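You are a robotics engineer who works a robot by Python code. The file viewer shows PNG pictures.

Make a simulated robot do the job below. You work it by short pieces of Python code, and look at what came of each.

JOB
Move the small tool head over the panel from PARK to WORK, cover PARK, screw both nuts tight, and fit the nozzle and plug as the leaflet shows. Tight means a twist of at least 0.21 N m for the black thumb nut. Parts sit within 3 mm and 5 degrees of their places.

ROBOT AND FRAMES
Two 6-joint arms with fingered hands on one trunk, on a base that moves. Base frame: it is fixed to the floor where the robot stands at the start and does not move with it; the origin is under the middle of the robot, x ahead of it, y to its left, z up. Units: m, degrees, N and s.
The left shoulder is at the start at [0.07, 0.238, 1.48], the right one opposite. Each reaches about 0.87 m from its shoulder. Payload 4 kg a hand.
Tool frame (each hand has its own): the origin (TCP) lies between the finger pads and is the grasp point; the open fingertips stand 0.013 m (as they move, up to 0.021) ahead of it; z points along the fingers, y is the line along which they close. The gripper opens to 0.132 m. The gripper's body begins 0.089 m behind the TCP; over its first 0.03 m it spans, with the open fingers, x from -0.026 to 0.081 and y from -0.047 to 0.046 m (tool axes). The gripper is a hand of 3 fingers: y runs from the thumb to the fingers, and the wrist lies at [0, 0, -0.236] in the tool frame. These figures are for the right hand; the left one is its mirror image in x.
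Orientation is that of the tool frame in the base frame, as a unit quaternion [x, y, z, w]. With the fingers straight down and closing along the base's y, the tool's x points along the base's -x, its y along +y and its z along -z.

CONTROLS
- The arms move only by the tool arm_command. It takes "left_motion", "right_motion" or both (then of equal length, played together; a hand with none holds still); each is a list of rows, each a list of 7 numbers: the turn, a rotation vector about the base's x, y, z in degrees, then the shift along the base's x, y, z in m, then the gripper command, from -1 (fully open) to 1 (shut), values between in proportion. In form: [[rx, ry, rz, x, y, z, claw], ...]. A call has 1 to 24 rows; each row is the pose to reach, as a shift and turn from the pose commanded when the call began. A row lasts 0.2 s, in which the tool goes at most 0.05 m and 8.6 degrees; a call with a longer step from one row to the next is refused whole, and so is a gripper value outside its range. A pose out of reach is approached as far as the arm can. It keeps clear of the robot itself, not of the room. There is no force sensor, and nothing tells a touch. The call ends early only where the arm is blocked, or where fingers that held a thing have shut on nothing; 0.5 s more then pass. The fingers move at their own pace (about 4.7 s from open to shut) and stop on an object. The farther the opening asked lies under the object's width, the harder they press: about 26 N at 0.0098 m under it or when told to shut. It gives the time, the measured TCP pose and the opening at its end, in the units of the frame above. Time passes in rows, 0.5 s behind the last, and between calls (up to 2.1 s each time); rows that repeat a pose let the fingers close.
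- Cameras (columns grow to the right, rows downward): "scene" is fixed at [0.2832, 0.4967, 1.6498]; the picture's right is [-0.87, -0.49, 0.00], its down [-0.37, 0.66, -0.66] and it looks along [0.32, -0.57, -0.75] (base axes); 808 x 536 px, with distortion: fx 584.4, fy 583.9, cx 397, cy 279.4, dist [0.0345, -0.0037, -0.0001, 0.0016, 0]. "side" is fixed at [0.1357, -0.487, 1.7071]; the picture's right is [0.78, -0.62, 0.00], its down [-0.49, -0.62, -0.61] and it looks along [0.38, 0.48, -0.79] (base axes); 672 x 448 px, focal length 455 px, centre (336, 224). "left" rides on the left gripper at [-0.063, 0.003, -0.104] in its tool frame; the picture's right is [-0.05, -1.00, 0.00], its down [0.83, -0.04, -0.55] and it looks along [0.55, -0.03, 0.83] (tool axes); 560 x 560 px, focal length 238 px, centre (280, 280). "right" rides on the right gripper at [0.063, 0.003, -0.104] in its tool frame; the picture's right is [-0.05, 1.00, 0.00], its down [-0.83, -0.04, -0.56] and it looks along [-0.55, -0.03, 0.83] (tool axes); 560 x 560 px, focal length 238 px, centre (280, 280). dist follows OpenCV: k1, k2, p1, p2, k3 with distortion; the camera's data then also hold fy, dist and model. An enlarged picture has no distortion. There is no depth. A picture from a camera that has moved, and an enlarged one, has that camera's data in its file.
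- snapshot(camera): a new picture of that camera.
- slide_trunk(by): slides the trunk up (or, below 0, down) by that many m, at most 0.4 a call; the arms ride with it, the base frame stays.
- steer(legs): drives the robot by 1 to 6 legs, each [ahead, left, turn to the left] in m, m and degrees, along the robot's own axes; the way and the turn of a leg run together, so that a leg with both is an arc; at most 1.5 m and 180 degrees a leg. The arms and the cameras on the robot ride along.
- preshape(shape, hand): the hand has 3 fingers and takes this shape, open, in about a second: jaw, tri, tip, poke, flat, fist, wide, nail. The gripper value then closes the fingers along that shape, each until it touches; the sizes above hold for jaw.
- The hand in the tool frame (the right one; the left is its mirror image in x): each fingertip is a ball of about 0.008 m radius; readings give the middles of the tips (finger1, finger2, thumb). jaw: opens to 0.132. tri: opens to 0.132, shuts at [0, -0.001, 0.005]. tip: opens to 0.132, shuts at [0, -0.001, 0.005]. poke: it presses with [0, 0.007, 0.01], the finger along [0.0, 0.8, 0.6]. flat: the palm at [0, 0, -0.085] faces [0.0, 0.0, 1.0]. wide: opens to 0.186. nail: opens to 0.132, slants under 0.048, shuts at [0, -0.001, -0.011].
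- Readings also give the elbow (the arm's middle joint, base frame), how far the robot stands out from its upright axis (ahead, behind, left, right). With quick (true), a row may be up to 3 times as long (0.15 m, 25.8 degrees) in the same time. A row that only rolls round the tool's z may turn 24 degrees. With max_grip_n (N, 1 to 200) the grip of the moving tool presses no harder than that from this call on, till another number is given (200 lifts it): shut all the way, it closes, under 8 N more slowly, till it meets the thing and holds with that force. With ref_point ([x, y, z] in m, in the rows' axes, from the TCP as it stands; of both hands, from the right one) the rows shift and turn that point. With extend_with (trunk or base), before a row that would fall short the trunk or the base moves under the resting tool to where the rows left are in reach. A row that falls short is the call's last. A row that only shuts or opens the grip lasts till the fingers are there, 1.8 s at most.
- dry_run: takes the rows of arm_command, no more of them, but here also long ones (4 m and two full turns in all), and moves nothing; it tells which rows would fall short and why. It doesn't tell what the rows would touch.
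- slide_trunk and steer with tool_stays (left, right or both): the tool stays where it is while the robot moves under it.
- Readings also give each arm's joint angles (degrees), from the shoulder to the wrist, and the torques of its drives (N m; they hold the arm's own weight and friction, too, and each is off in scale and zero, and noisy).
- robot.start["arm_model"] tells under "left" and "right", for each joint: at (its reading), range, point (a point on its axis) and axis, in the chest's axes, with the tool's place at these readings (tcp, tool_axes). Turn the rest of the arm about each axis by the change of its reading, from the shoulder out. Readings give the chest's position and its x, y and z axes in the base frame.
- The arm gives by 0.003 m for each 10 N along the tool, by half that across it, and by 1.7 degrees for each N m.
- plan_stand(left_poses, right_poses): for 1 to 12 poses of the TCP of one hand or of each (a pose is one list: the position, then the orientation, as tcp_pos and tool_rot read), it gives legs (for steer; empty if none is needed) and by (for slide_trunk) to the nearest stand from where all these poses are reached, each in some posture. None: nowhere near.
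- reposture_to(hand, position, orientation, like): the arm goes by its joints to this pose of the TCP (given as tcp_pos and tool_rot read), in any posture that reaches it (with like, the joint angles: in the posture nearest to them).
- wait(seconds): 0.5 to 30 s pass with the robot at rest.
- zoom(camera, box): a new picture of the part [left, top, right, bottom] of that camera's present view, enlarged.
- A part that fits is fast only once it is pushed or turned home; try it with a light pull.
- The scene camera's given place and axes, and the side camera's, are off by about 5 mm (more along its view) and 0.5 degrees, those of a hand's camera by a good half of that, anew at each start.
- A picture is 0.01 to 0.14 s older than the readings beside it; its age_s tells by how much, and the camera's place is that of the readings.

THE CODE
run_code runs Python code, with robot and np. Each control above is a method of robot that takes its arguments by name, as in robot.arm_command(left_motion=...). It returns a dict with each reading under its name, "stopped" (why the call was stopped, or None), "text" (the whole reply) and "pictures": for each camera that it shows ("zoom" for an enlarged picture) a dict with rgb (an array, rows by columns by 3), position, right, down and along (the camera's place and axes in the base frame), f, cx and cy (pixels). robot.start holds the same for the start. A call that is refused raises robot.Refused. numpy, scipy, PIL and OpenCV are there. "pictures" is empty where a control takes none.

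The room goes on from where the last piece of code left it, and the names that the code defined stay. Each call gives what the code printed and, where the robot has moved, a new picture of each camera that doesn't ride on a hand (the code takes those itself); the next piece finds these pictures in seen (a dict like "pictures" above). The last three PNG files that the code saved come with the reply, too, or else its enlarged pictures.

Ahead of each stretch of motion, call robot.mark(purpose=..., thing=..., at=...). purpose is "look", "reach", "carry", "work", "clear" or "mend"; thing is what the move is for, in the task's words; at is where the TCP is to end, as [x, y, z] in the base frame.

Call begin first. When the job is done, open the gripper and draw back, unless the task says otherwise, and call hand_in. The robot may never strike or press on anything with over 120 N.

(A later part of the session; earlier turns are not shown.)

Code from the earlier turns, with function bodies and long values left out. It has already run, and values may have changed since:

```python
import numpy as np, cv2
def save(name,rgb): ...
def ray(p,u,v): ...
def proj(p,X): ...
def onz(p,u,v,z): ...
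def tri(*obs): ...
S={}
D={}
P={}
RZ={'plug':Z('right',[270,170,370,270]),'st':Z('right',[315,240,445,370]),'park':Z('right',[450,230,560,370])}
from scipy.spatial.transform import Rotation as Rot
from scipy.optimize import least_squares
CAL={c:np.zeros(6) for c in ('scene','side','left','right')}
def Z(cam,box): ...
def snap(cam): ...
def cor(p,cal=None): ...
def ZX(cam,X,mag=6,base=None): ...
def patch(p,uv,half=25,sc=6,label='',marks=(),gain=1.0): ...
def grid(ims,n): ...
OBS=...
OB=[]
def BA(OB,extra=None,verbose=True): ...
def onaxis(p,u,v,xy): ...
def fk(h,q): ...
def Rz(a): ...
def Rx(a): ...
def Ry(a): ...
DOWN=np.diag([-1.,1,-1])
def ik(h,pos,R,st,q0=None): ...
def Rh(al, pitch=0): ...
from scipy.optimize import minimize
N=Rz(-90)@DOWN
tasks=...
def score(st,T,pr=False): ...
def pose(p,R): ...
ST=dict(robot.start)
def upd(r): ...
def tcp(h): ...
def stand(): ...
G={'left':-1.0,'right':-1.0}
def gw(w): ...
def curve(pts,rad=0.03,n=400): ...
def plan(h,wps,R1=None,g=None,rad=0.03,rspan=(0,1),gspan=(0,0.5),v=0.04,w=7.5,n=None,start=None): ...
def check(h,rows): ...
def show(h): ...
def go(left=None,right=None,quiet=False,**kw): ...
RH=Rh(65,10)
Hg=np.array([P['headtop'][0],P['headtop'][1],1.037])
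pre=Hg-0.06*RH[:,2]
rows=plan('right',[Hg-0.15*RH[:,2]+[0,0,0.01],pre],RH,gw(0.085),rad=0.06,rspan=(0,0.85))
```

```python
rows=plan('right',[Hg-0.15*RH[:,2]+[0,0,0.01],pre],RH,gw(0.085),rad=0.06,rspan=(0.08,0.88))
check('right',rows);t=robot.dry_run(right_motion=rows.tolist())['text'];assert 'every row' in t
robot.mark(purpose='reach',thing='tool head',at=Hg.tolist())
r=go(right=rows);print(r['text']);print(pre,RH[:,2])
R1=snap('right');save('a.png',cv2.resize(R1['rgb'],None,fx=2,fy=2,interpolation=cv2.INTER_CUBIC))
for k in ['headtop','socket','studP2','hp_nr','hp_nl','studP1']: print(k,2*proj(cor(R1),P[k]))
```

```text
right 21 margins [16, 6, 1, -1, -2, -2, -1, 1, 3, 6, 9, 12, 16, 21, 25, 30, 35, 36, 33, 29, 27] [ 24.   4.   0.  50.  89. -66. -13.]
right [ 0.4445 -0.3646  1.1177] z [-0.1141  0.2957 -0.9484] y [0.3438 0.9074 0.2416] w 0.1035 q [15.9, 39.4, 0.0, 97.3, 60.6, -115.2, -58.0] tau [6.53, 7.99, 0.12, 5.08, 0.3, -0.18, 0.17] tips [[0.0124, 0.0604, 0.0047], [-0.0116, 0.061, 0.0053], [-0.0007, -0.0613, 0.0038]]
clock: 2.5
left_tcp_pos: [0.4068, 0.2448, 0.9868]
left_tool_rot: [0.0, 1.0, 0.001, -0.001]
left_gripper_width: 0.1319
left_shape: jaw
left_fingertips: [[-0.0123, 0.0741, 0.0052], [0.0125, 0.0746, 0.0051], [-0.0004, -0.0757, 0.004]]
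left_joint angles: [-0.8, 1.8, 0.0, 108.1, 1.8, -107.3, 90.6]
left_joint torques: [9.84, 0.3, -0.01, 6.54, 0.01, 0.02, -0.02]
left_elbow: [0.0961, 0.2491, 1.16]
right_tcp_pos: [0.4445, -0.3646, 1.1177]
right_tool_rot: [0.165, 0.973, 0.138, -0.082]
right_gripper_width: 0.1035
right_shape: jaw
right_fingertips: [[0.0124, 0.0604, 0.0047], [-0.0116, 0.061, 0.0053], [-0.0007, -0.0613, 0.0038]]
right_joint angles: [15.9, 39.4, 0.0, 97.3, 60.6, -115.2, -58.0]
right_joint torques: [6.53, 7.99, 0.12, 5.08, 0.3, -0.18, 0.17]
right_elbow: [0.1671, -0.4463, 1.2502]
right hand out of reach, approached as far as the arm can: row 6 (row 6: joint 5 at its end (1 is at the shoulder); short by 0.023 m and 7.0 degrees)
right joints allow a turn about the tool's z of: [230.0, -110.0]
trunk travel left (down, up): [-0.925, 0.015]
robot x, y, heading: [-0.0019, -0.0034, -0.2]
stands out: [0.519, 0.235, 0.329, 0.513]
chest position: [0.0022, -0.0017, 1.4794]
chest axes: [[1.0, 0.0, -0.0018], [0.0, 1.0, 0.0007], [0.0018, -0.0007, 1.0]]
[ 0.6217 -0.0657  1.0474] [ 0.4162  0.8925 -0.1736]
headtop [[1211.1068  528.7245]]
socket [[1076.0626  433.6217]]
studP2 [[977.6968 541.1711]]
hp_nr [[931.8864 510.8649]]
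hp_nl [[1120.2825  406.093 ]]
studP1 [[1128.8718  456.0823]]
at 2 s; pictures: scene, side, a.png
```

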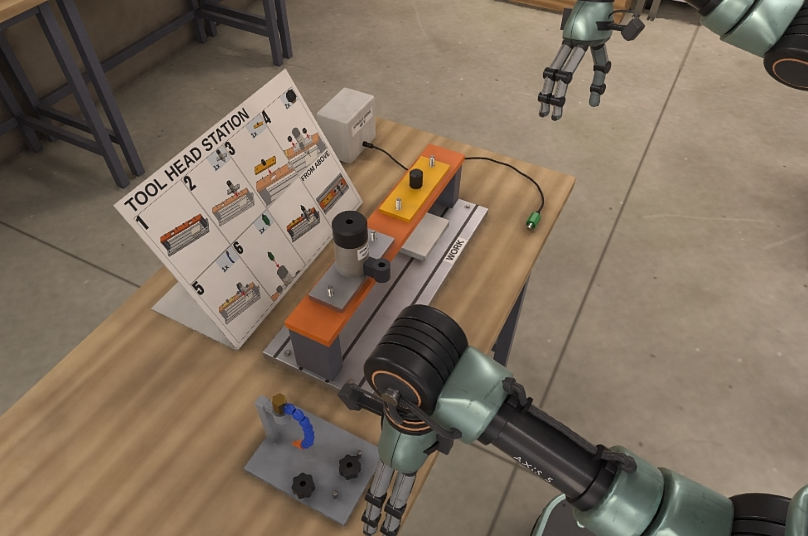

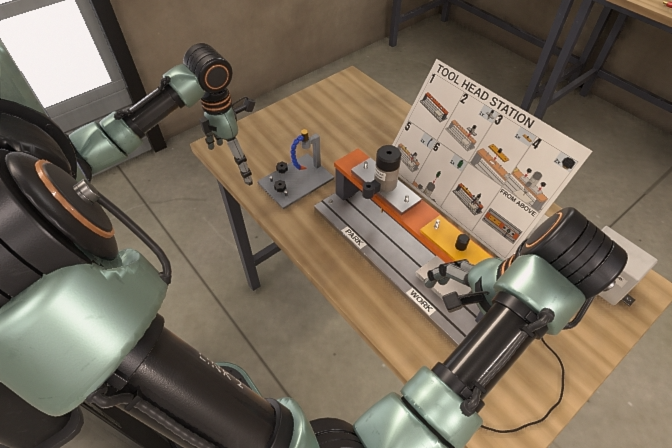

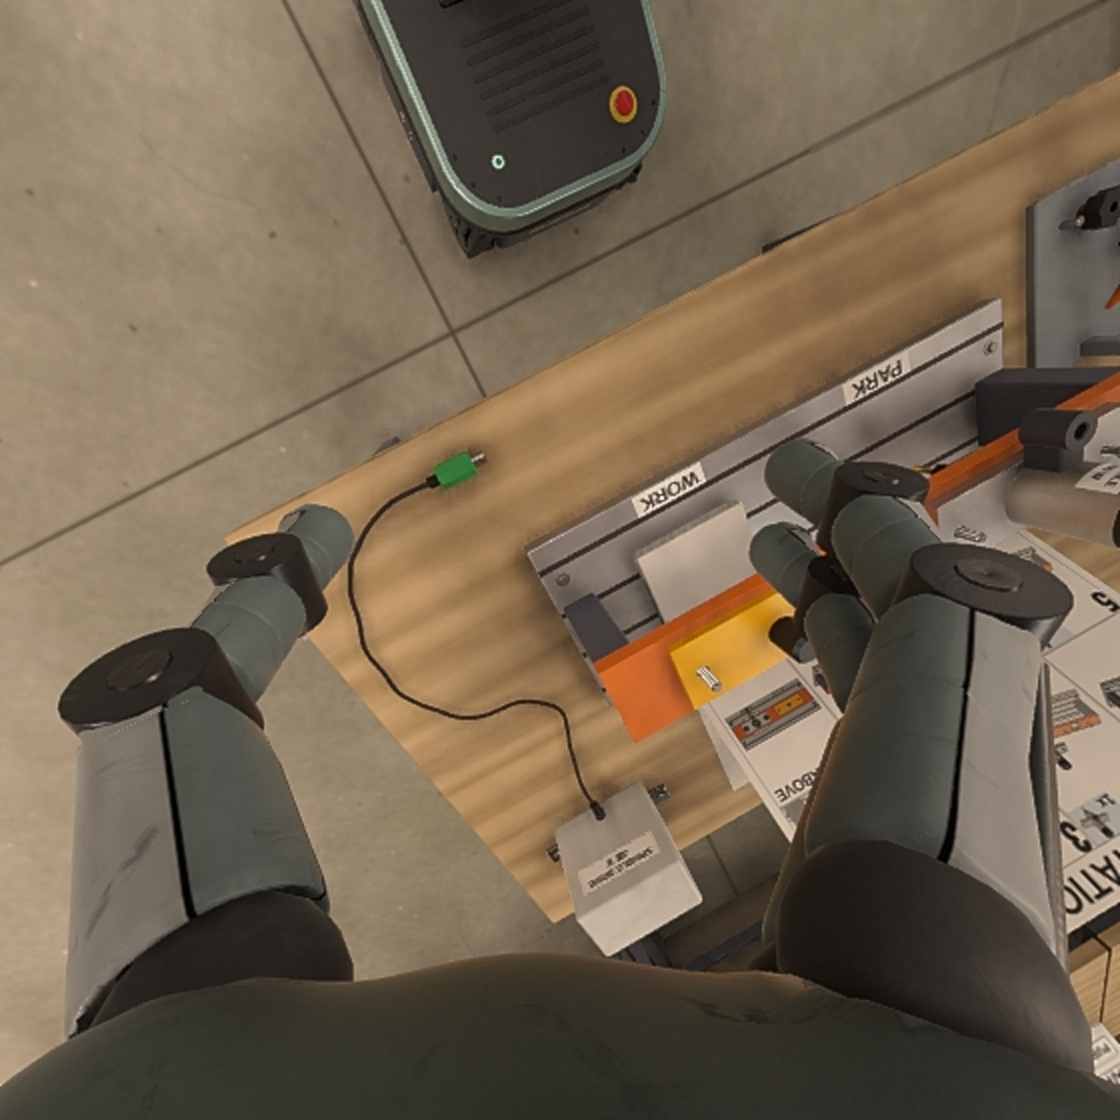

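```python
G['right']=gw(0.1035)
print(robot.dry_run(right_motion=[[0,0,0,0,0,0,G['right']]])['text'])
p,R=tcp('right');print(p+np.array(ST['right_fingertips'])@R.T)
def check(h,rows,need=2,start=None):
    p0,R0_=start or tcp(h);q=ST[h+'_joint angles'];o=[]
    for r in rows:
        b=ik(h,p0+r[3:6],Rot.from_rotvec(np.radians(r[:3])).as_matrix()@R0_,stand(),q)
        if b is None: o.append(-99);continue
        q=b[1];o.append(round(b[0]))
    print(h,len(rows),'margins',o,np.round(q)); return min(o)>=need
rows=plan('right',[Hg-0.15*RH[:,2]+[0,0,0.01],pre],RH,gw(0.085),rad=0.06,rspan=(0,0.7))
check('right',rows);print(robot.dry_run(right_motion=rows.tolist())['text'])
print(rows[:,3:6]+p)
def gather(lst,name='a.png',half=20,sc=6,n=5,gain=1.0):
    global PEND; PEND=[];ims=[];bs={}
    for cam,k in lst:
        if cam not in bs: bs[cam]=snap(cam)
        z=ZX(cam,P[k],6,bs[cam]);uv=proj(cor(z),P[k])[0];PEND.append([k,z,uv[0],uv[1],half,sc])
        ims.append(patch(z,uv,half,sc,f"{len(ims)} {cam} {k}",gain=gain))
    save(name,grid(ims,n))
def take(ref,sig=0.8):
    out=[]
    for i,(a,b) in ref.items():
        k,p,u,v,half,sc=PEND[i];W=2*half*sc;out.append([k,p,u+(a%W-W/2)/sc,v+(b%W-W/2)/sc,sig])
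    return out
gather([('right',k) for k in ['studW2','cov_nr','br_nr','br_fr','bolt_nr','socket','studP2','hp_nr','cov_fr']])
RZ['plug1']=ZX('right',[0.467,-0.395,0.828]);save('b.png',RZ['plug1']['rgb'])
```

```text
every row is in reach
right fingertips at the last pose, as now bent (base frame): [[0.454, -0.306, 1.131], [0.476, -0.313, 1.126], [0.423, -0.421, 1.099]]
[[ 0.4532 -0.3047  1.1304]
 [ 0.4757 -0.3111  1.125 ]
 [ 0.4236 -0.4193  1.0991]]
right 18 margins [-1, 0, 1, 3, 5, 8, 11, 14, 18, 22, 26, 31, 35, 41, 38, 33, 29, 27] [ 24.   4.   0.  50.  89. -66. -12.]
every row is in reach
right fingertips at the last pose, as now bent (base frame): [[0.68, -0.087, 1.059], [0.678, -0.091, 1.035], [0.568, -0.038, 1.047]]
[[ 0.4491 -0.3574  1.1162]
 [ 0.4584 -0.3429  1.1133]
 [ 0.4676 -0.3285  1.1103]
 [ 0.4769 -0.314   1.1074]
 [ 0.4861 -0.2996  1.1044]
 [ 0.4953 -0.2851  1.1015]
 [ 0.5046 -0.2707  1.0985]
 [ 0.5138 -0.2562  1.0956]
 [ 0.5231 -0.2418  1.0926]
 [ 0.5323 -0.2273  1.0896]
 [ 0.5416 -0.2128  1.0867]
 [ 0.5508 -0.1984  1.0837]
 [ 0.56   -0.1839  1.0807]
 [ 0.5689 -0.1693  1.0774]
 [ 0.5799 -0.1503  1.0729]
 [ 0.5978 -0.1168  1.0636]
 [ 0.6138 -0.0828  1.0529]
 [ 0.6217 -0.0657  1.0474]]
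at 2 s; pictures: scene, side, a.png, b.png
```

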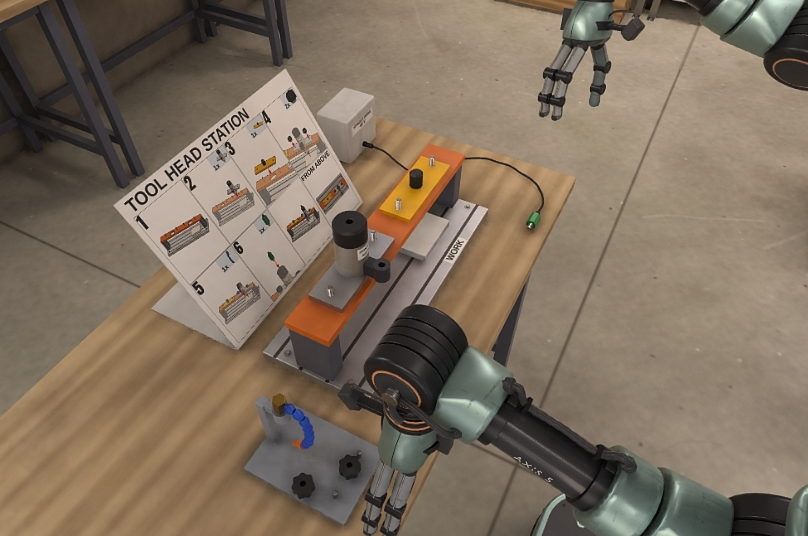

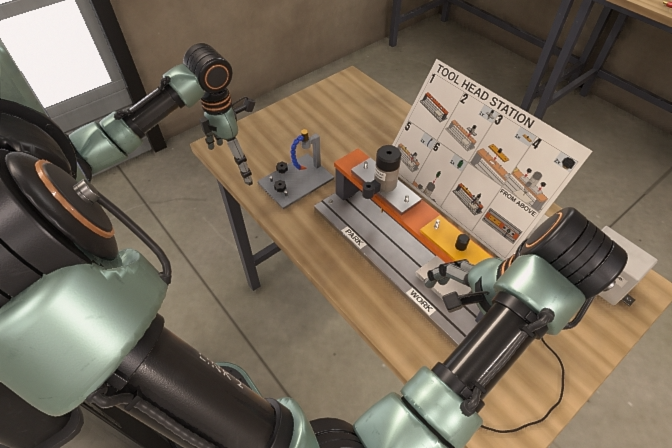

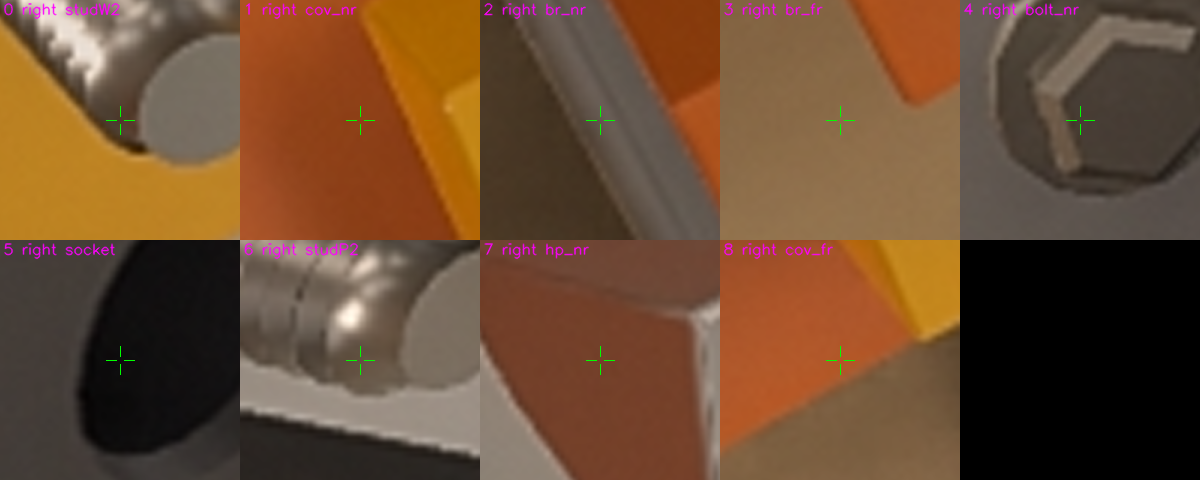

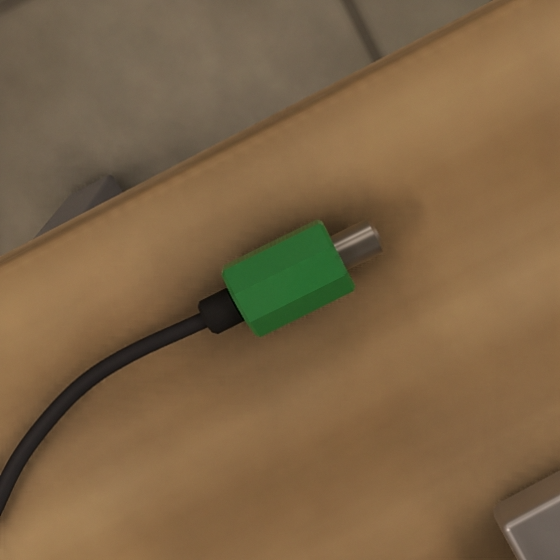

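```python
OB+=take({0:(207,100),1:(443,98),2:(669,108),3:(913,108),4:(1142,108),6:(474,316),7:(698,318),8:(921,342)},1.0)
rows=plan('right',[Hg-0.15*RH[:,2]+[0,0,0.005],pre],RH,gw(0.085),rad=0.06,rspan=(0,0.52))
ok=check('right',rows,0);t=robot.dry_run(right_motion=rows.tolist())['text'];print(t)
assert ok and t.startswith('every row is in reach')
robot.mark(purpose='reach',thing='tool head',at=Hg.tolist())
r=go(right=rows);print(pre,RH[:,2],[l for l in r['text'].split('\n') if 'reach' in l])
R2=snap('right');save('b.png',R2['rgb'])
gather([('right',k) for k in ['headtop','socket','studP2','hp_nr','hp_nl','studP1','nutA','nutB','pegB','hex']],half=40,sc=3)
```

```text
right 20 margins [-1, 0, 1, 3, 5, 8, 10, 13, 17, 21, 25, 29, 33, 38, 43, 42, 38, 33, 29, 27] [ 24.   4.   0.  50.  89. -66. -12.]
every row is in reach
right fingertips at the last pose, as now bent (base frame): [[0.68, -0.087, 1.059], [0.678, -0.091, 1.035], [0.568, -0.038, 1.047]]
Traceback (most recent call last):
  File "code15", line 4, in <module>
    assert ok and t.startswith('every row is in reach')
           ^^^^^^^^^^^^^^^^^^^^^^^^^^^^^^^^^^^^^^^^^^^^
AssertionError
at 2 s; pictures: scene, side
```

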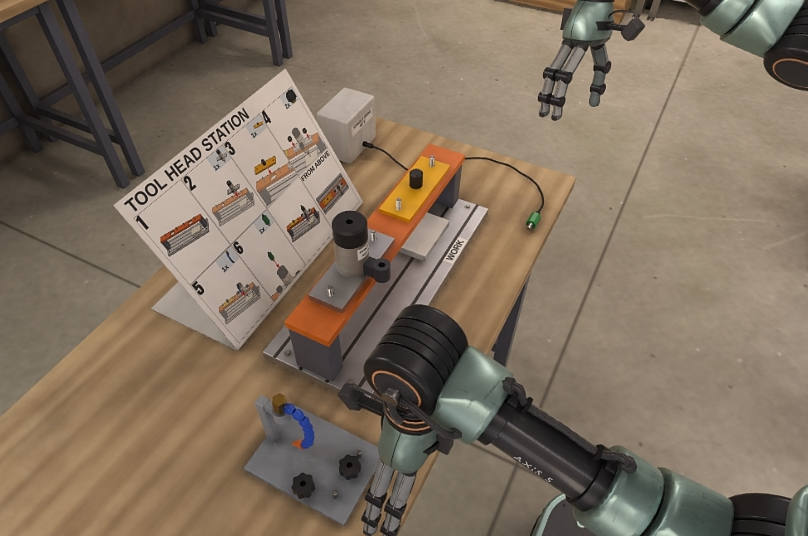

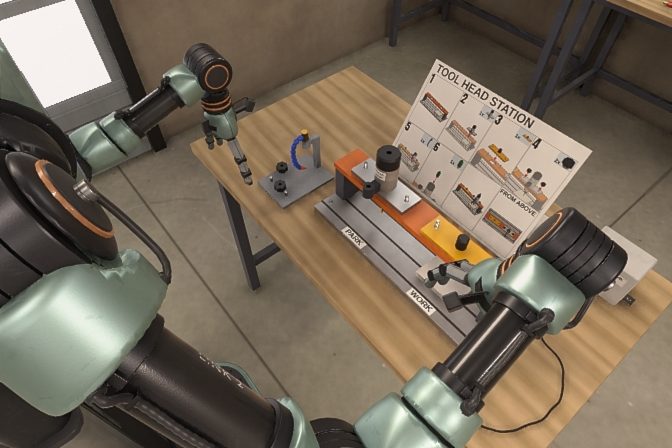

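```python
def planj(h,p1,R1,g=None,v=0.04,w=7.5,gspan=0.5,q7=None):
    p0,R0_=tcp(h);st=stand();q0=ik(h,p0,R0_,st,ST[h+'_joint angles'])[1];q1=ik(h,p1,R1,st)[1]
    B=Rz(st[2]);c=np.array([st[0],st[1],st[3]]);u=np.linspace(0,1,80);F=[fk(h,q0+(q1-q0)*s) for s in u]
    Pp=np.array([B@f[0]+c for f in F]);RR=Rot.from_matrix([B@f[1]@R0_.T for f in F])
    da=np.degrees((RR[1:]*RR[:-1].inv()).magnitude())
    cc=np.r_[0,np.cumsum(np.maximum(np.linalg.norm(np.diff(Pp,axis=0),axis=1)/v,da/w))]
    n=int(np.ceil(cc[-1]+1));wt=np.ones(n);wt[0]=wt[-1]=.5;t=np.cumsum(wt)/wt.sum()*cc[-1]
    g=G[h] if g is None else g
    A=np.column_stack([np.degrees(RR.as_rotvec()),Pp-p0,G[h]+(g-G[h])*np.clip(u/gspan,0,1)])
    return np.stack([np.interp(t,cc,A[:,i]) for i in range(7)],1)
_go=go
def go(left=None,right=None,**kw):
    r=_go(left,right,**kw)
    for l in r['text'].split('\n'):
        if any(s in l for s in('reach','block','short','nothing','back')): print('!!',l)
    return r
rows=planj('right',pre,RH,gw(0.085));T=rows[:,3:6]+tcp('right')[0];print(T)
ok=check('right',rows,0)
```

```text
[[ 0.4518 -0.3534  1.1121]
 [ 0.4662 -0.3308  1.1023]
 [ 0.4803 -0.3082  1.0941]
 [ 0.4942 -0.2859  1.0874]
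 [ 0.5077 -0.264   1.0819]
 [ 0.5209 -0.2425  1.0776]
 [ 0.5338 -0.2217  1.074 ]
 [ 0.5463 -0.2014  1.071 ]
 [ 0.5584 -0.1818  1.0683]
 [ 0.57   -0.1628  1.0658]
 [ 0.581  -0.1444  1.0633]
 [ 0.5915 -0.1264  1.0606]
 [ 0.6012 -0.1088  1.0575]
 [ 0.6101 -0.0914  1.0539]
 [ 0.6181 -0.0743  1.0498]
 [ 0.6217 -0.0657  1.0474]]
right 16 margins [1, 5, 8, 12, 15, 18, 22, 25, 28, 31, 35, 34, 32, 30, 28, 27] [ 24.   4.   0.  50.  89. -66. -12.]
at 2 s; pictures: none, as the robot has not moved
```

```python
robot.mark(purpose='reach',thing='tool head',at=Hg.tolist())
r=go(right=rows);print(pre,RH[:,2])
R2=snap('right');save('b.png',R2['rgb'])
gather([('right',k) for k in ['headtop','socket','studP2','hp_nr','hp_nl','studP1','nutA','nutB','pegB','hex']],half=40,sc=3)
```

```text
right [ 0.6216 -0.0683  1.0467] z [ 0.4145  0.893  -0.1754] y [ 0.9074 -0.4203  0.005 ] w 0.0845 q [23.1, 4.4, 0.0, 52.5, 89.5, -66.1, -11.8] tau [8.33, 2.2, -0.01, 7.2, 0.67, -0.42, 0.13] tips [[0.0118, 0.0513, 0.0052], [-0.0126, 0.0513, 0.0052], [-0.0001, -0.0503, 0.0036]]
[ 0.6217 -0.0657  1.0474] [ 0.4162  0.8925 -0.1736]
at 7 s; pictures: scene, side, b.png, a.png
```

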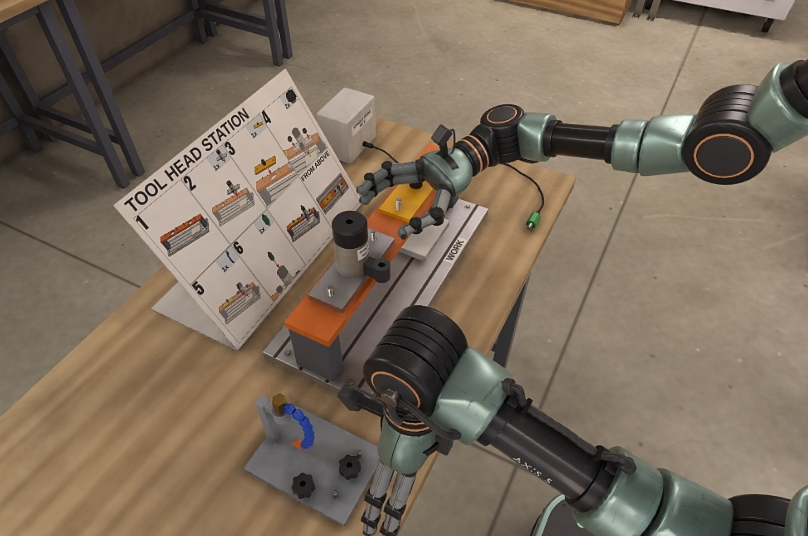

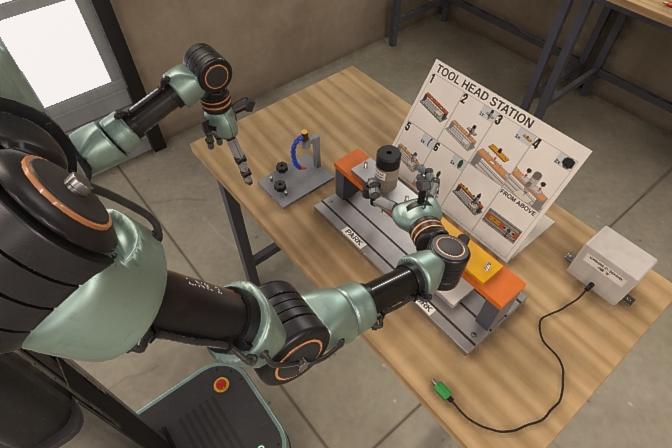

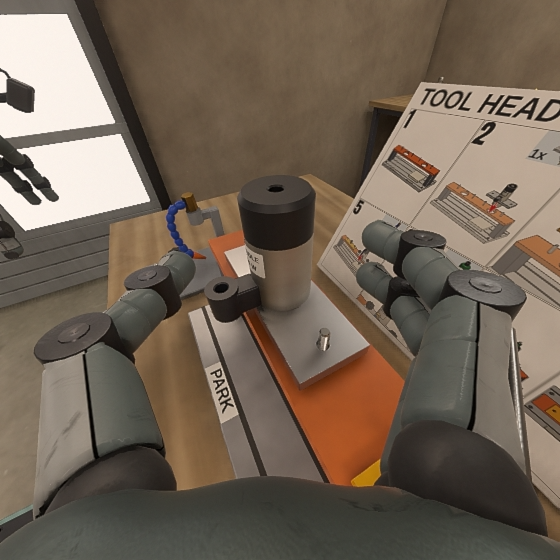

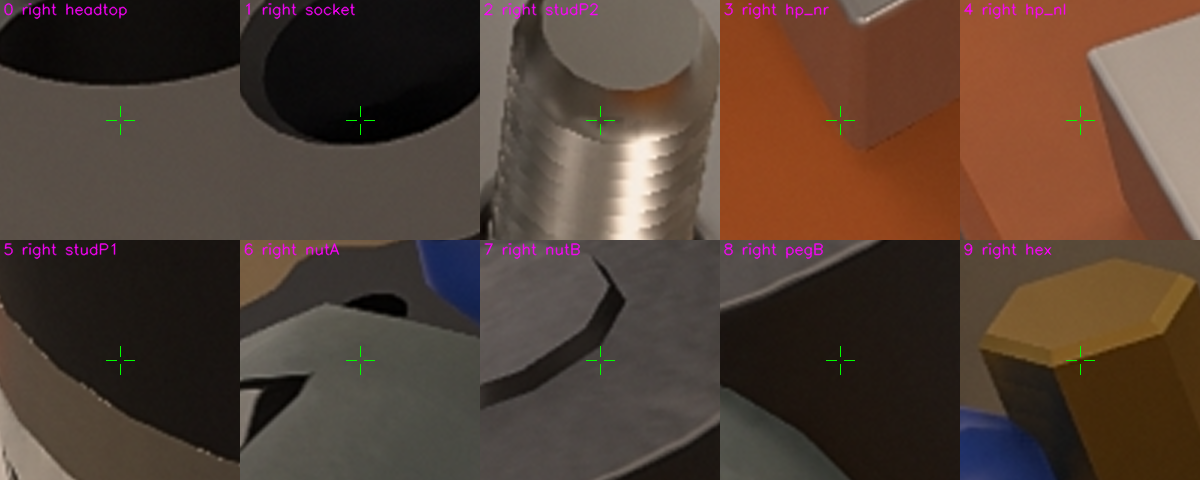

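```python
from scipy.sparse import lil_matrix
VIEW={}
def vid(p): return (p['cam'],)+tuple(np.round(p['position'],4))
def cor(p,cal=None,view=None):
    c=(CAL if cal is None else cal)[p['cam']]+(VIEW if view is None else view).get(vid(p),0)
    R=np.stack([p['right'],p['down'],p['along']],1)
    U,_,Vt=np.linalg.svd(R);R=U@Vt
    R2=R@Rot.from_rotvec(c[:3]).as_matrix()
    q=dict(p);q['position']=np.array(p['position'])+R@c[3:];q['right'],q['down'],q['along']=R2.T
    return q
KNOWN=[]  # (pic,u,v,X,sigma_m): fingertips
def BA(OB,verbose=True,only=None):
    names=sorted({o[0] for o in OB}); cams=list(CAL); views=sorted({vid(o[1]) for o in OB if o[1]['cam'] in('left','right')})
    nv=len(views);off=24+6*nv
    X0=[tri(*[(cor(o[1]),o[2],o[3]) for o in OB if o[0]==n])[0] if n not in P else P[n] for n in names]
    def orth(p):
        U,_,Vt=np.linalg.svd(np.stack([p['right'],p['down'],p['along']],1));return U@Vt
    Rn=np.array([orth(o[1]) for o in OB]);Cn=np.array([o[1]['position'] for o in OB]);ci=np.array([cams.index(o[1]['cam']) for o in OB])
    vi=np.array([views.index(vid(o[1])) if vid(o[1]) in views else nv for o in OB]);ni=np.array([names.index(o[0]) for o in OB])
    fo=np.array([o[1]['f'] for o in OB]);uv=np.array([[o[2]-o[1]['cx'],o[3]-o[1]['cy']] for o in OB]);sg=np.array([o[4] for o in OB])
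    def f(x):
        cal=x[:24].reshape(4,6);V=np.vstack([x[24:off].reshape(-1,6),np.zeros(6)]);XX=x[off:].reshape(-1,3);X=dict(zip(names,XX))
        c=cal[ci]+V[vi];l=np.einsum('nji,nj->ni',Rn,XX[ni]-Cn)-c[:,3:];l=Rot.from_rotvec(-c[:,:3]).apply(l)
        r=list(((fo[:,None]*l[:,:2]/l[:,2:]-uv)/sg[:,None]).ravel())
        for i,cn in enumerate(cams):
            k=1 if cn in('scene','side') else 0.55
            r+=list(cal[i][:3]/(np.radians(0.45)*k))+list(cal[i][3:]/(np.array([.004,.004,.008])*k))
        r+=list((V[:-1]/np.r_[[np.radians(0.12)]*3,[0.0005]*3]).ravel())
        for g in (['studP1','studP2','studW1','studW2'],['cov_nl','cov_fl','cov_nr','cov_fr'],['hp_nl','hp_fl','hp_nr'],['pegA','pegB'],['nutA','nutB'],['br_nr','br_fr']):
            z=np.array([X[n][2] for n in g]); r+=list((z-z.mean())/0.00015)
        r+=list((X['headtop'][:2]-(X['hp_fl']+X['hp_nr'])[:2]/2)/0.0002)
        return np.array(r)
    x0=np.concatenate([CAL[c] for c in cams]+[VIEW.get(v,np.zeros(6)) for v in views]+X0)
    s=least_squares(f,x0,x_scale=0.001,loss='soft_l1',f_scale=2.5)
    for i,c in enumerate(cams): CAL[c]=s.x[6*i:6*i+6]
    for i,v in enumerate(views): VIEW[v]=s.x[24+6*i:30+6*i]
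    for i,n in enumerate(names): P[n]=s.x[off+3*i:off+3+3*i]
    sd=np.sqrt(np.diag(np.linalg.inv(s.jac.T@s.jac)));rr=f(s.x)
    print('rms',np.sqrt(np.mean(rr[:2*len(OB)]**2)),[(i,OB[i][0],OB[i][1]['cam'],rr[2*i:2*i+2].round(1)) for i in range(len(OB)) if np.abs(rr[2*i:2*i+2]).max()>2.5])
    if verbose:
        for c in cams: print(c,np.degrees(CAL[c][:3]),CAL[c][3:])
        for v in views: print(v[0],np.array(v[1:]),np.degrees(VIEW[v][:3]),VIEW[v][3:])
    for i,n in enumerate(names):
        if only is None or n in only: print(n,P[n],sd[off+3*i:off+3+3*i])
tmp=take({0:(128,35),1:(372,62),2:(622,25),3:(860,24),4:(1088,50)},3)
BA(OB+tmp,only=['headtop','studW1','nutB'])
gather([('right',k) for k in ['headtop','socket','studP2','hp_nr','hp_nl','hex']]+[('side',k) for k in ['br_nr','br_fr','bolt_nr']],half=50,sc=3,n=4)
```

```text
rms 0.3922752738821566 []
scene [-0.1857  0.      0.038 ] [ 0.0004 -0.0001  0.0043]
side [-0.0517 -0.3206 -0.2787] [ 0.0026 -0.0004 -0.0113]
left [-0.0054 -0.0962  0.0328] [-0.0009  0.0006 -0.0021]
right [-0.     -0.0156  0.1038] [0.0008 0.0006 0.002 ]
left [0.4696 0.2469 1.0907] [-0.0013 -0.0224  0.0077] [-0.  0. -0.]
right [ 0.326  -0.4595  1.2417] [ 0.0229  0.1116 -0.0845] [ 0.0003 -0.     -0.0001]
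right [ 0.3986 -0.3739  1.231 ] [ 0.0127 -0.1244  0.0677] [-0.0002  0.0001  0.0002]
right [ 0.5852 -0.1532  1.1283] [-0.0358  0.0066  0.0397] [ 0. -0. -0.]
headtop [ 0.6475 -0.0113  1.0613] [0.0012 0.0012 0.0016]
nutB [0.5109 0.2285 0.8514] [0.0014 0.0017 0.0019]
studW1 [ 0.6519 -0.1657  0.9838] [0.0013 0.001  0.0017]
at 7 s; pictures: a.png
```

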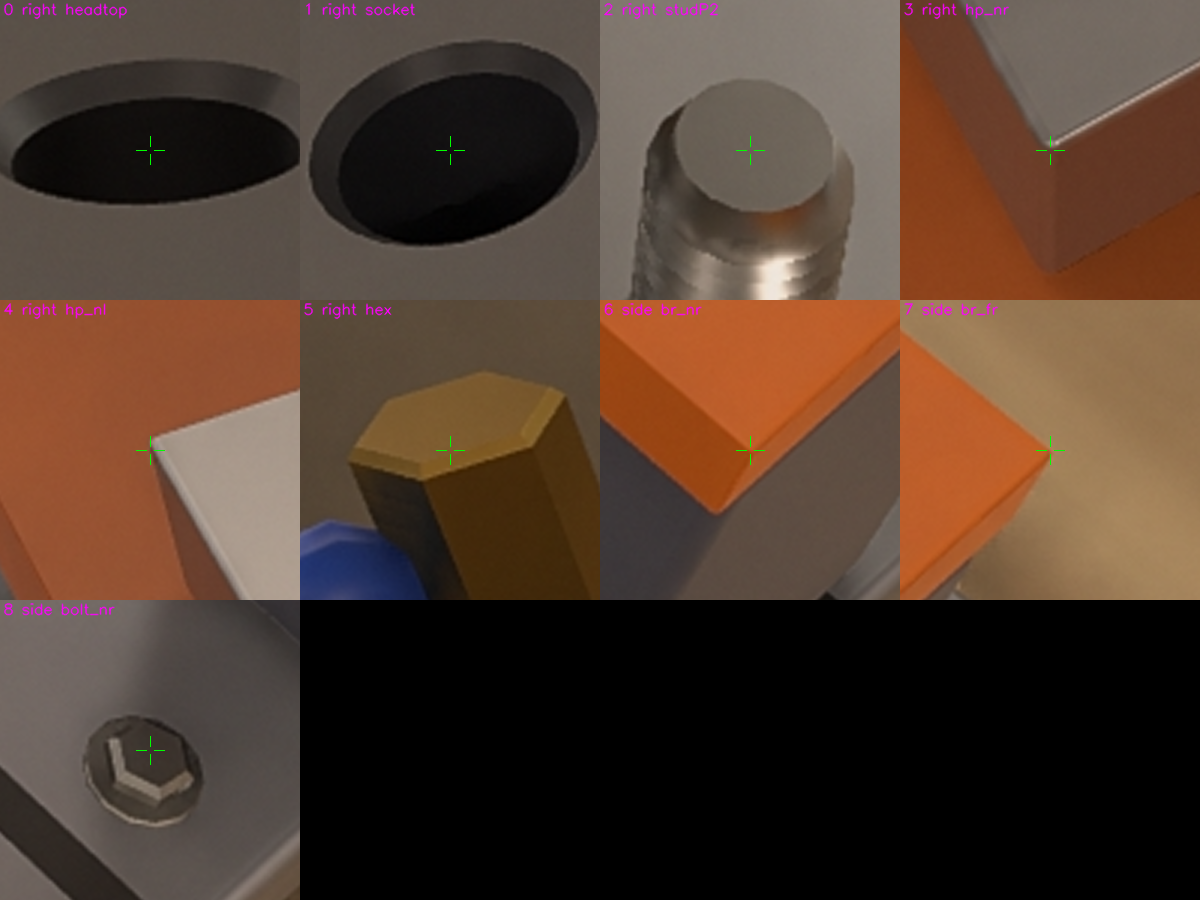

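```python
OB+=take({0:(155,131),1:(454,143),2:(754,145),3:(1052,146),4:(150,438),5:(456,417)},1.0)+take({6:(751,452),7:(1053,452),8:(153,757)},0.6)
OB+=[['hex',S['tray'],273.2,50.3,1.0],['hex',D['tray'],377.2,47.2,0.7]]
BA(OB)
for k in ['knob','noztip','tray_nl','tray_fl','plugtip']:
    P[k],e=tri(*[(cor(o[1]),o[2],o[3]) for o in OBS if o[0]==k]); print(k,P[k],e)
def tipsw(h):
    p,R=tcp(h);return p+np.array(ST[h+'_fingertips'])@R.T
def draw(p,curves,col=(0,255,0),img=None,q=None):
    im=p['rgb'].copy() if img is None else img;q=q or cor(p)
    for c in curves:
        uv=proj(q,c);cv2.polylines(im,[np.round(uv*16).astype(np.int32)],False,col,1,cv2.LINE_AA,4)
    return im
def circ(c,r,n=(0,0,1)):
    n=np.array(n,float);n/=np.linalg.norm(n);a=np.cross(n,[1,0.1,0.01]);a/=np.linalg.norm(a);b=np.cross(n,a);t=np.linspace(0,2*np.pi,50)[:,None]
    return np.array(c)+r*(np.cos(t)*a+np.sin(t)*b)
ims=[]
for t_ in tipsw('right'):
    z=ZX('right',t_,5);q=cor(z,view={});ims.append(cv2.resize(draw(z,[circ(t_,0.008,t_-q['position'])],q=q),(400,400)))
for cam in('scene','side'):
  for t_ in tipsw('right'):
    z=ZX(cam,t_,6);q=cor(z);z['rgb']=draw(z,[circ(t_,0.008,t_-q['position'])]);ims.append(patch(z,proj(q,t_)[0],50,4))
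save('a.png',grid(ims,3))
```

```text
rms 0.3726880631648018 []
scene [-0.1809  0.008   0.0613] [ 0.0005 -0.0011  0.006 ]
side [ 0.0327 -0.3894 -0.2847] [ 0.0047  0.0008 -0.0092]
left [ 0.0017 -0.0607  0.0691] [-0.0001  0.0006 -0.0028]
right [-0.0134 -0.0837  0.0931] [0.0014 0.0009 0.0019]
left [0.4696 0.2469 1.0907] [ 0.0004 -0.0142  0.0162] [-0.  0. -0.]
right [ 0.326  -0.4595  1.2417] [ 0.0216  0.1102 -0.0586] [ 0.0003 -0.     -0.0002]
right [ 0.3986 -0.3739  1.231 ] [ 0.014  -0.1207  0.0939] [-0.0002  0.0001  0.0001]
right [ 0.5852 -0.1532  1.1283] [-0.039  -0.011  -0.0105] [0.     0.     0.0001]
bolt_nr [ 0.5969 -0.3559  0.845 ] [0.0015 0.0009 0.0018]
br_fr [ 0.6952 -0.3661  0.9553] [0.0015 0.001  0.0017]
br_nr [ 0.6193 -0.3681  0.9552] [0.0014 0.0009 0.0017]
cov_fl [ 0.6812 -0.1485  0.9631] [0.0013 0.001  0.0016]
cov_fr [ 0.6856 -0.3143  0.9632] [0.0014 0.001  0.0016]
cov_nl [ 0.6215 -0.1502  0.9631] [0.0013 0.001  0.0016]
cov_nr [ 0.6259 -0.3159  0.9631] [0.0014 0.0009 0.0016]
headtop [ 0.6477 -0.0122  1.0618] [0.0012 0.0011 0.0016]
hex [0.6039 0.2371 0.9722] [0.0014 0.0016 0.0017]
hp_fl [0.6753 0.0717 0.9674] [0.0013 0.0013 0.0016]
hp_nl [0.6157 0.0701 0.9674] [0.0013 0.0012 0.0016]
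hp_nr [ 0.6203 -0.0958  0.9673] [0.0012 0.001  0.0016]
nutA [0.5529 0.281  0.8525] [0.0014 0.0017 0.0018]
nutB [0.5113 0.2273 0.8525] [0.0014 0.0016 0.0018]
pegA [0.5099 0.2679 0.8466] [0.0014 0.0016 0.0018]
pegB [0.5119 0.2021 0.8466] [0.0014 0.0015 0.0018]
socket [ 0.5956 -0.0135  0.9956] [0.0012 0.0011 0.0016]
studP1 [0.6459 0.0541 0.9844] [0.0013 0.0012 0.0016]
studP2 [ 0.6496 -0.0782  0.9845] [0.0012 0.0011 0.0016]
studW1 [ 0.6519 -0.1662  0.9844] [0.0013 0.001  0.0016]
studW2 [ 0.6554 -0.2983  0.9844] [0.0014 0.0009 0.0016]
knob [ 0.6539 -0.2322  0.9939] [0.0001, 0.0001]
noztip [0.6027 0.2377 0.8461] [0.0004, 0.0004]
tray_nl [0.4805 0.2913 0.8283] [0.0002, 0.0002]
tray_fl [0.6482 0.2966 0.8281] [0.0001, 0.0001]
plugtip [ 0.4687 -0.3691  0.8303] [0.0004, 0.0004]
at 7 s; pictures: a.png
```

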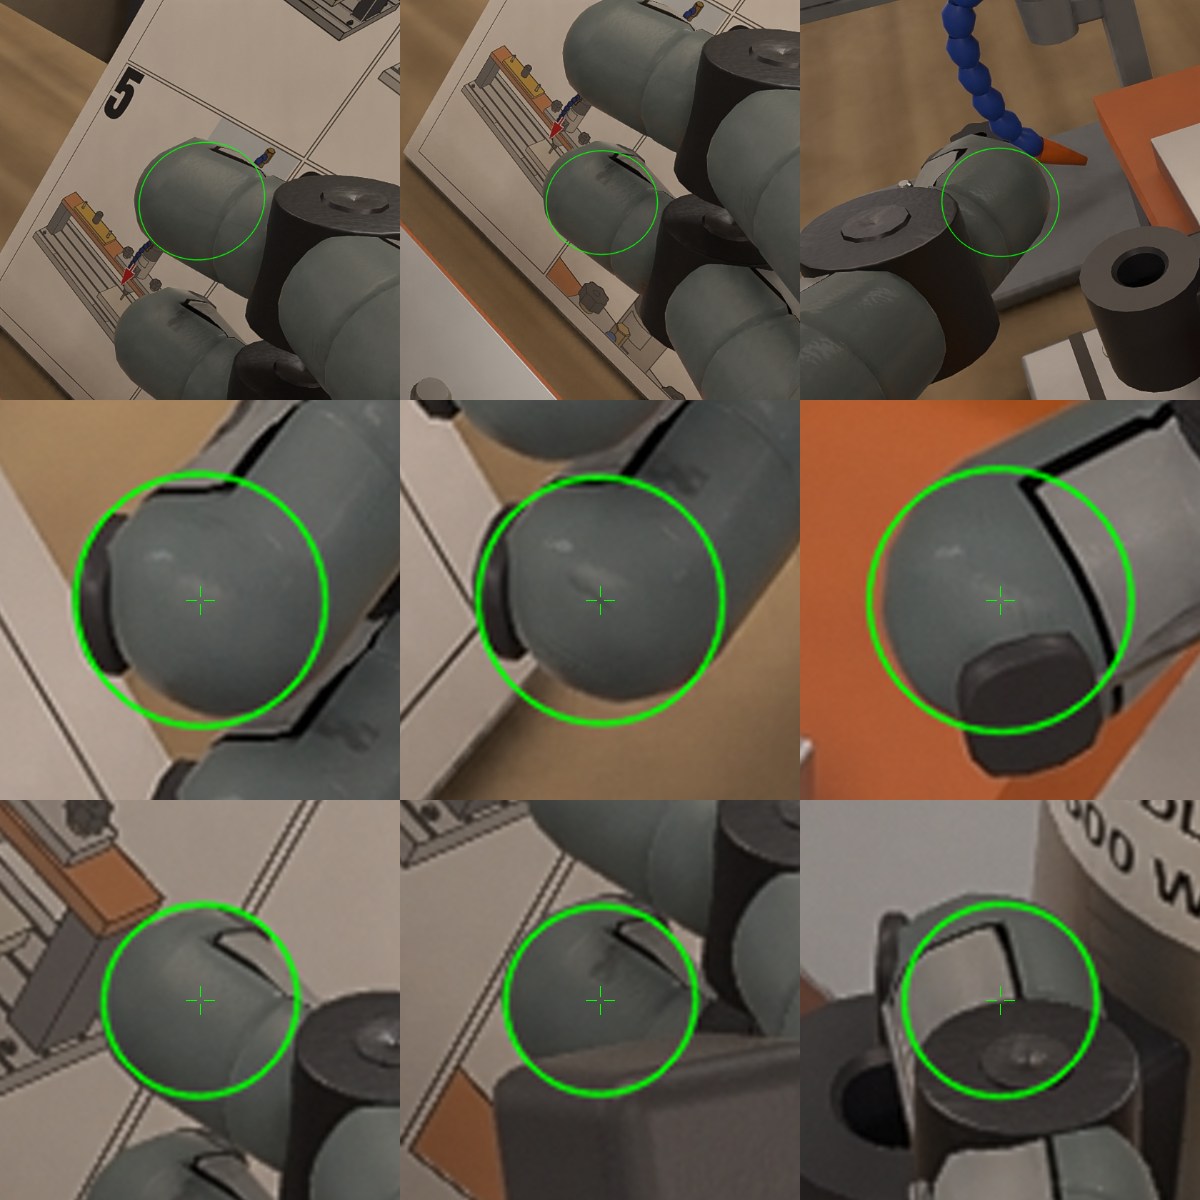

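```python
p,R=tcp('right');q=cor(R2,view={})
CT={'right':dict(q,position=R.T@(q['position']-p),right=R.T@q['right'],down=R.T@q['down'],along=R.T@q['along'])}
def tl(u,v,x):
    o,d=ray(CT['right'],u,v);return o+d*(x-o[0])/d[0]
for n,f,t in (('132',[(451,239),(474,289)],[(118,277),(92,328)]),('103',[(439,239),(494,287)],[(126,279),(69,335)]),('84',[(422,239),(487,285)],[(146,276),(72,334)])):
    print(n,'fDIP',tl(*f[0],0.0225),'fPIP',tl(*f[1],0.0235),'tDIP',tl(*t[0],0.011),'tPIP',tl(*t[1],0.012))
a=ZX('scene',p-0.04*R[:,2],5);b=ZX('side',p-0.04*R[:,2],5);HA,HB=a,b
save('a.png',a['rgb']);save('b.png',b['rgb'])
```

```text
132 fDIP [ 0.0225  0.0658 -0.0226] fPIP [ 0.0235  0.0525 -0.0545] tDIP [ 0.011  -0.067  -0.0192] tPIP [ 0.012  -0.0567 -0.0507]
103 fDIP [ 0.0225  0.0617 -0.0221] fPIP [ 0.0235  0.0578 -0.054 ] tDIP [ 0.011  -0.0625 -0.0211] tPIP [ 0.012  -0.0621 -0.0533]
84 fDIP [ 0.0225  0.0558 -0.0213] fPIP [ 0.0235  0.0568 -0.053 ] tDIP [ 0.011  -0.0548 -0.0195] tPIP [ 0.012  -0.0614 -0.053 ]
at 7 s; pictures: a.png, b.png
```

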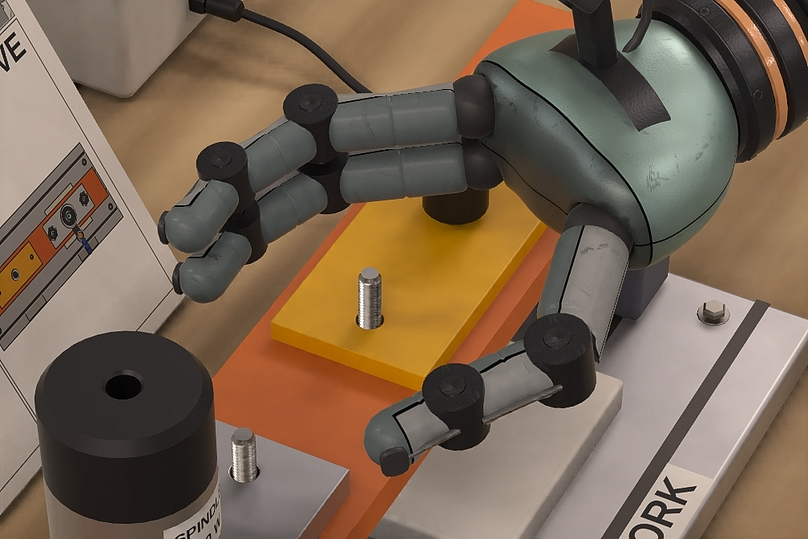

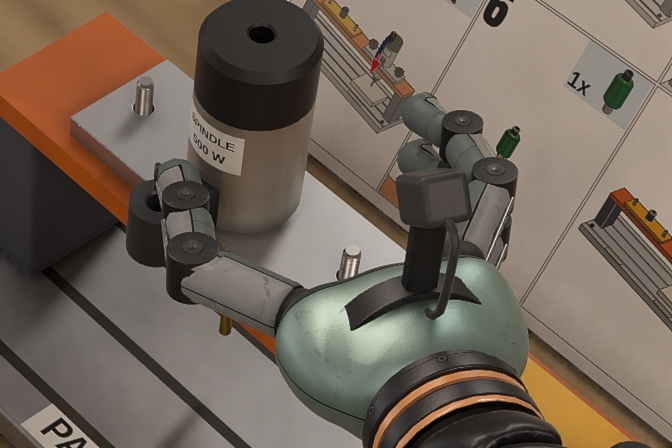

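```python
def hold(rows,g,n=1):
    last=np.array(rows[-1],float).copy();last[6]=g;return np.vstack([rows]+[last]*n)
Hg=np.array([P['headtop'][0],P['headtop'][1],1.038])-0.003*RH[:,2]
rows=plan('right',[Hg],RH,gw(0.066),gspan=(0,1),v=0.025);rows=hold(rows,1.0,2)
assert check('right',rows)
robot.mark(purpose='reach',thing='tool head',at=Hg.tolist())
r=go(right=rows);print(Hg)
R3=snap('right');save('b.png',R3['rgb']);GRIP_H=tcp('right')
gather([('right',k) for k in ['headtop','socket','studP2','hp_nr']]+[('scene',k) for k in ['headtop','socket','hp_nl','hp_fl']]+[('side',k) for k in ['headtop','hp_nl','hp_fl']],half=50,sc=3,n=4)
```

```text
right 6 margins [26, 25, 23, 22, 22, 22] [ 32.  -1.   0.  36.  89. -62. -19.]
right [ 0.6463 -0.0136  1.0399] z [ 0.4214  0.8895 -0.1767] y [ 0.9037 -0.4282 -0.0001] w 0.0461 q [30.5, -1.3, 0.0, 39.5, 87.8, -62.0, -17.6] tau [9.55, 0.48, 0.32, 5.9, 0.55, -0.57, 0.14] tips [[0.0116, 0.0319, 0.005], [-0.0116, 0.0312, 0.0048], [0.0005, -0.03, 0.004]]
[ 0.6464 -0.0149  1.0385]
at 9 s; pictures: scene, side, b.png, a.png
```

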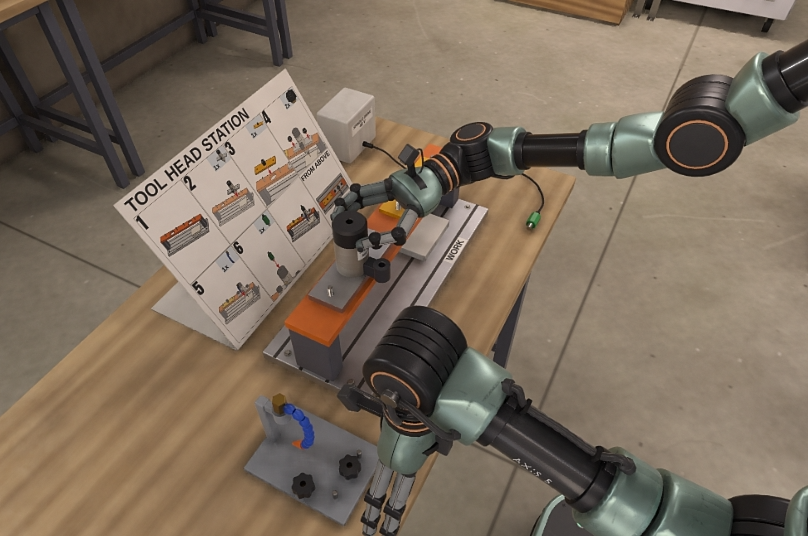

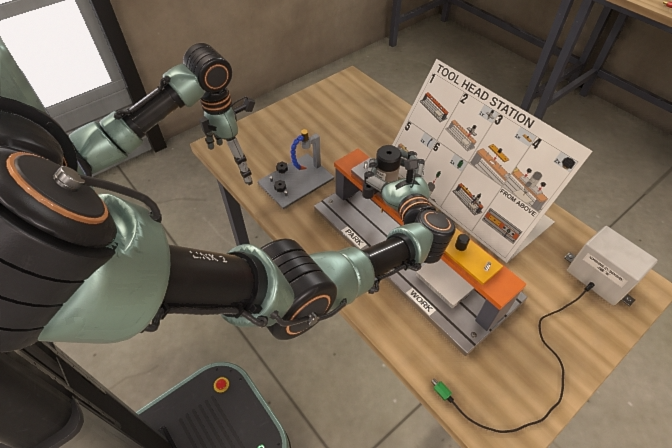

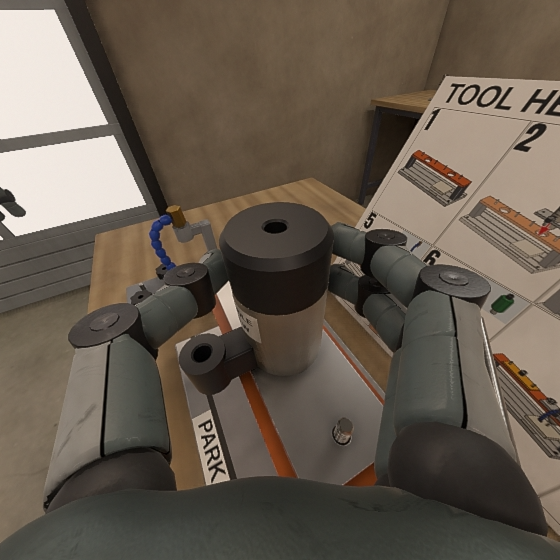

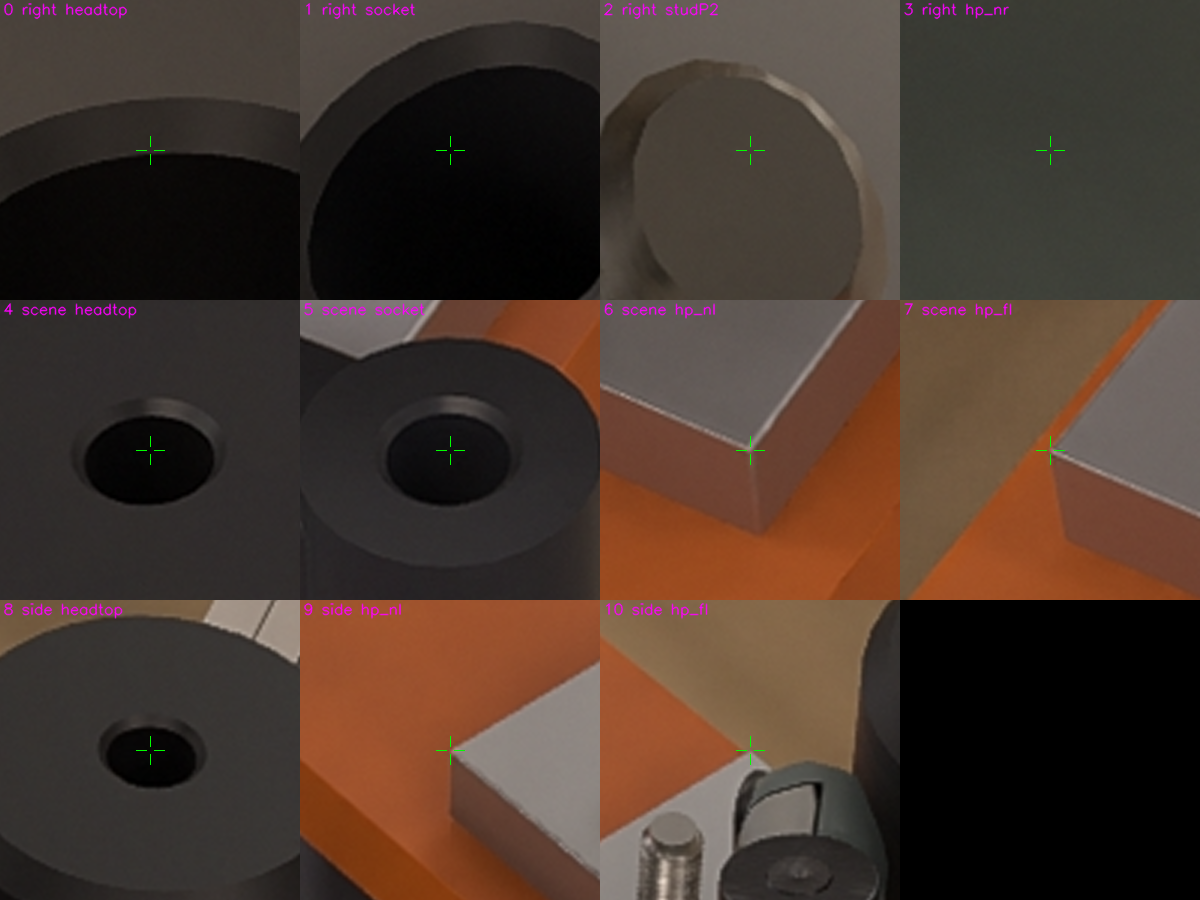

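```python
gather([('right',k) for k in ['headtop','socket','studP2']],half=100,sc=2,n=3,gain=1.5)
REF_H=[list(x) for x in PEND]
p,R=tcp('right');z=ZX('side',p,6);q=cor(z);z2=ZX('scene',p,6)
save('b.png',grid([patch(z,proj(q,p)[0],150,2),patch(z2,proj(cor(z2),p)[0],150,2)],2))
```

```text
at 9 s; pictures: a.png, b.png
```

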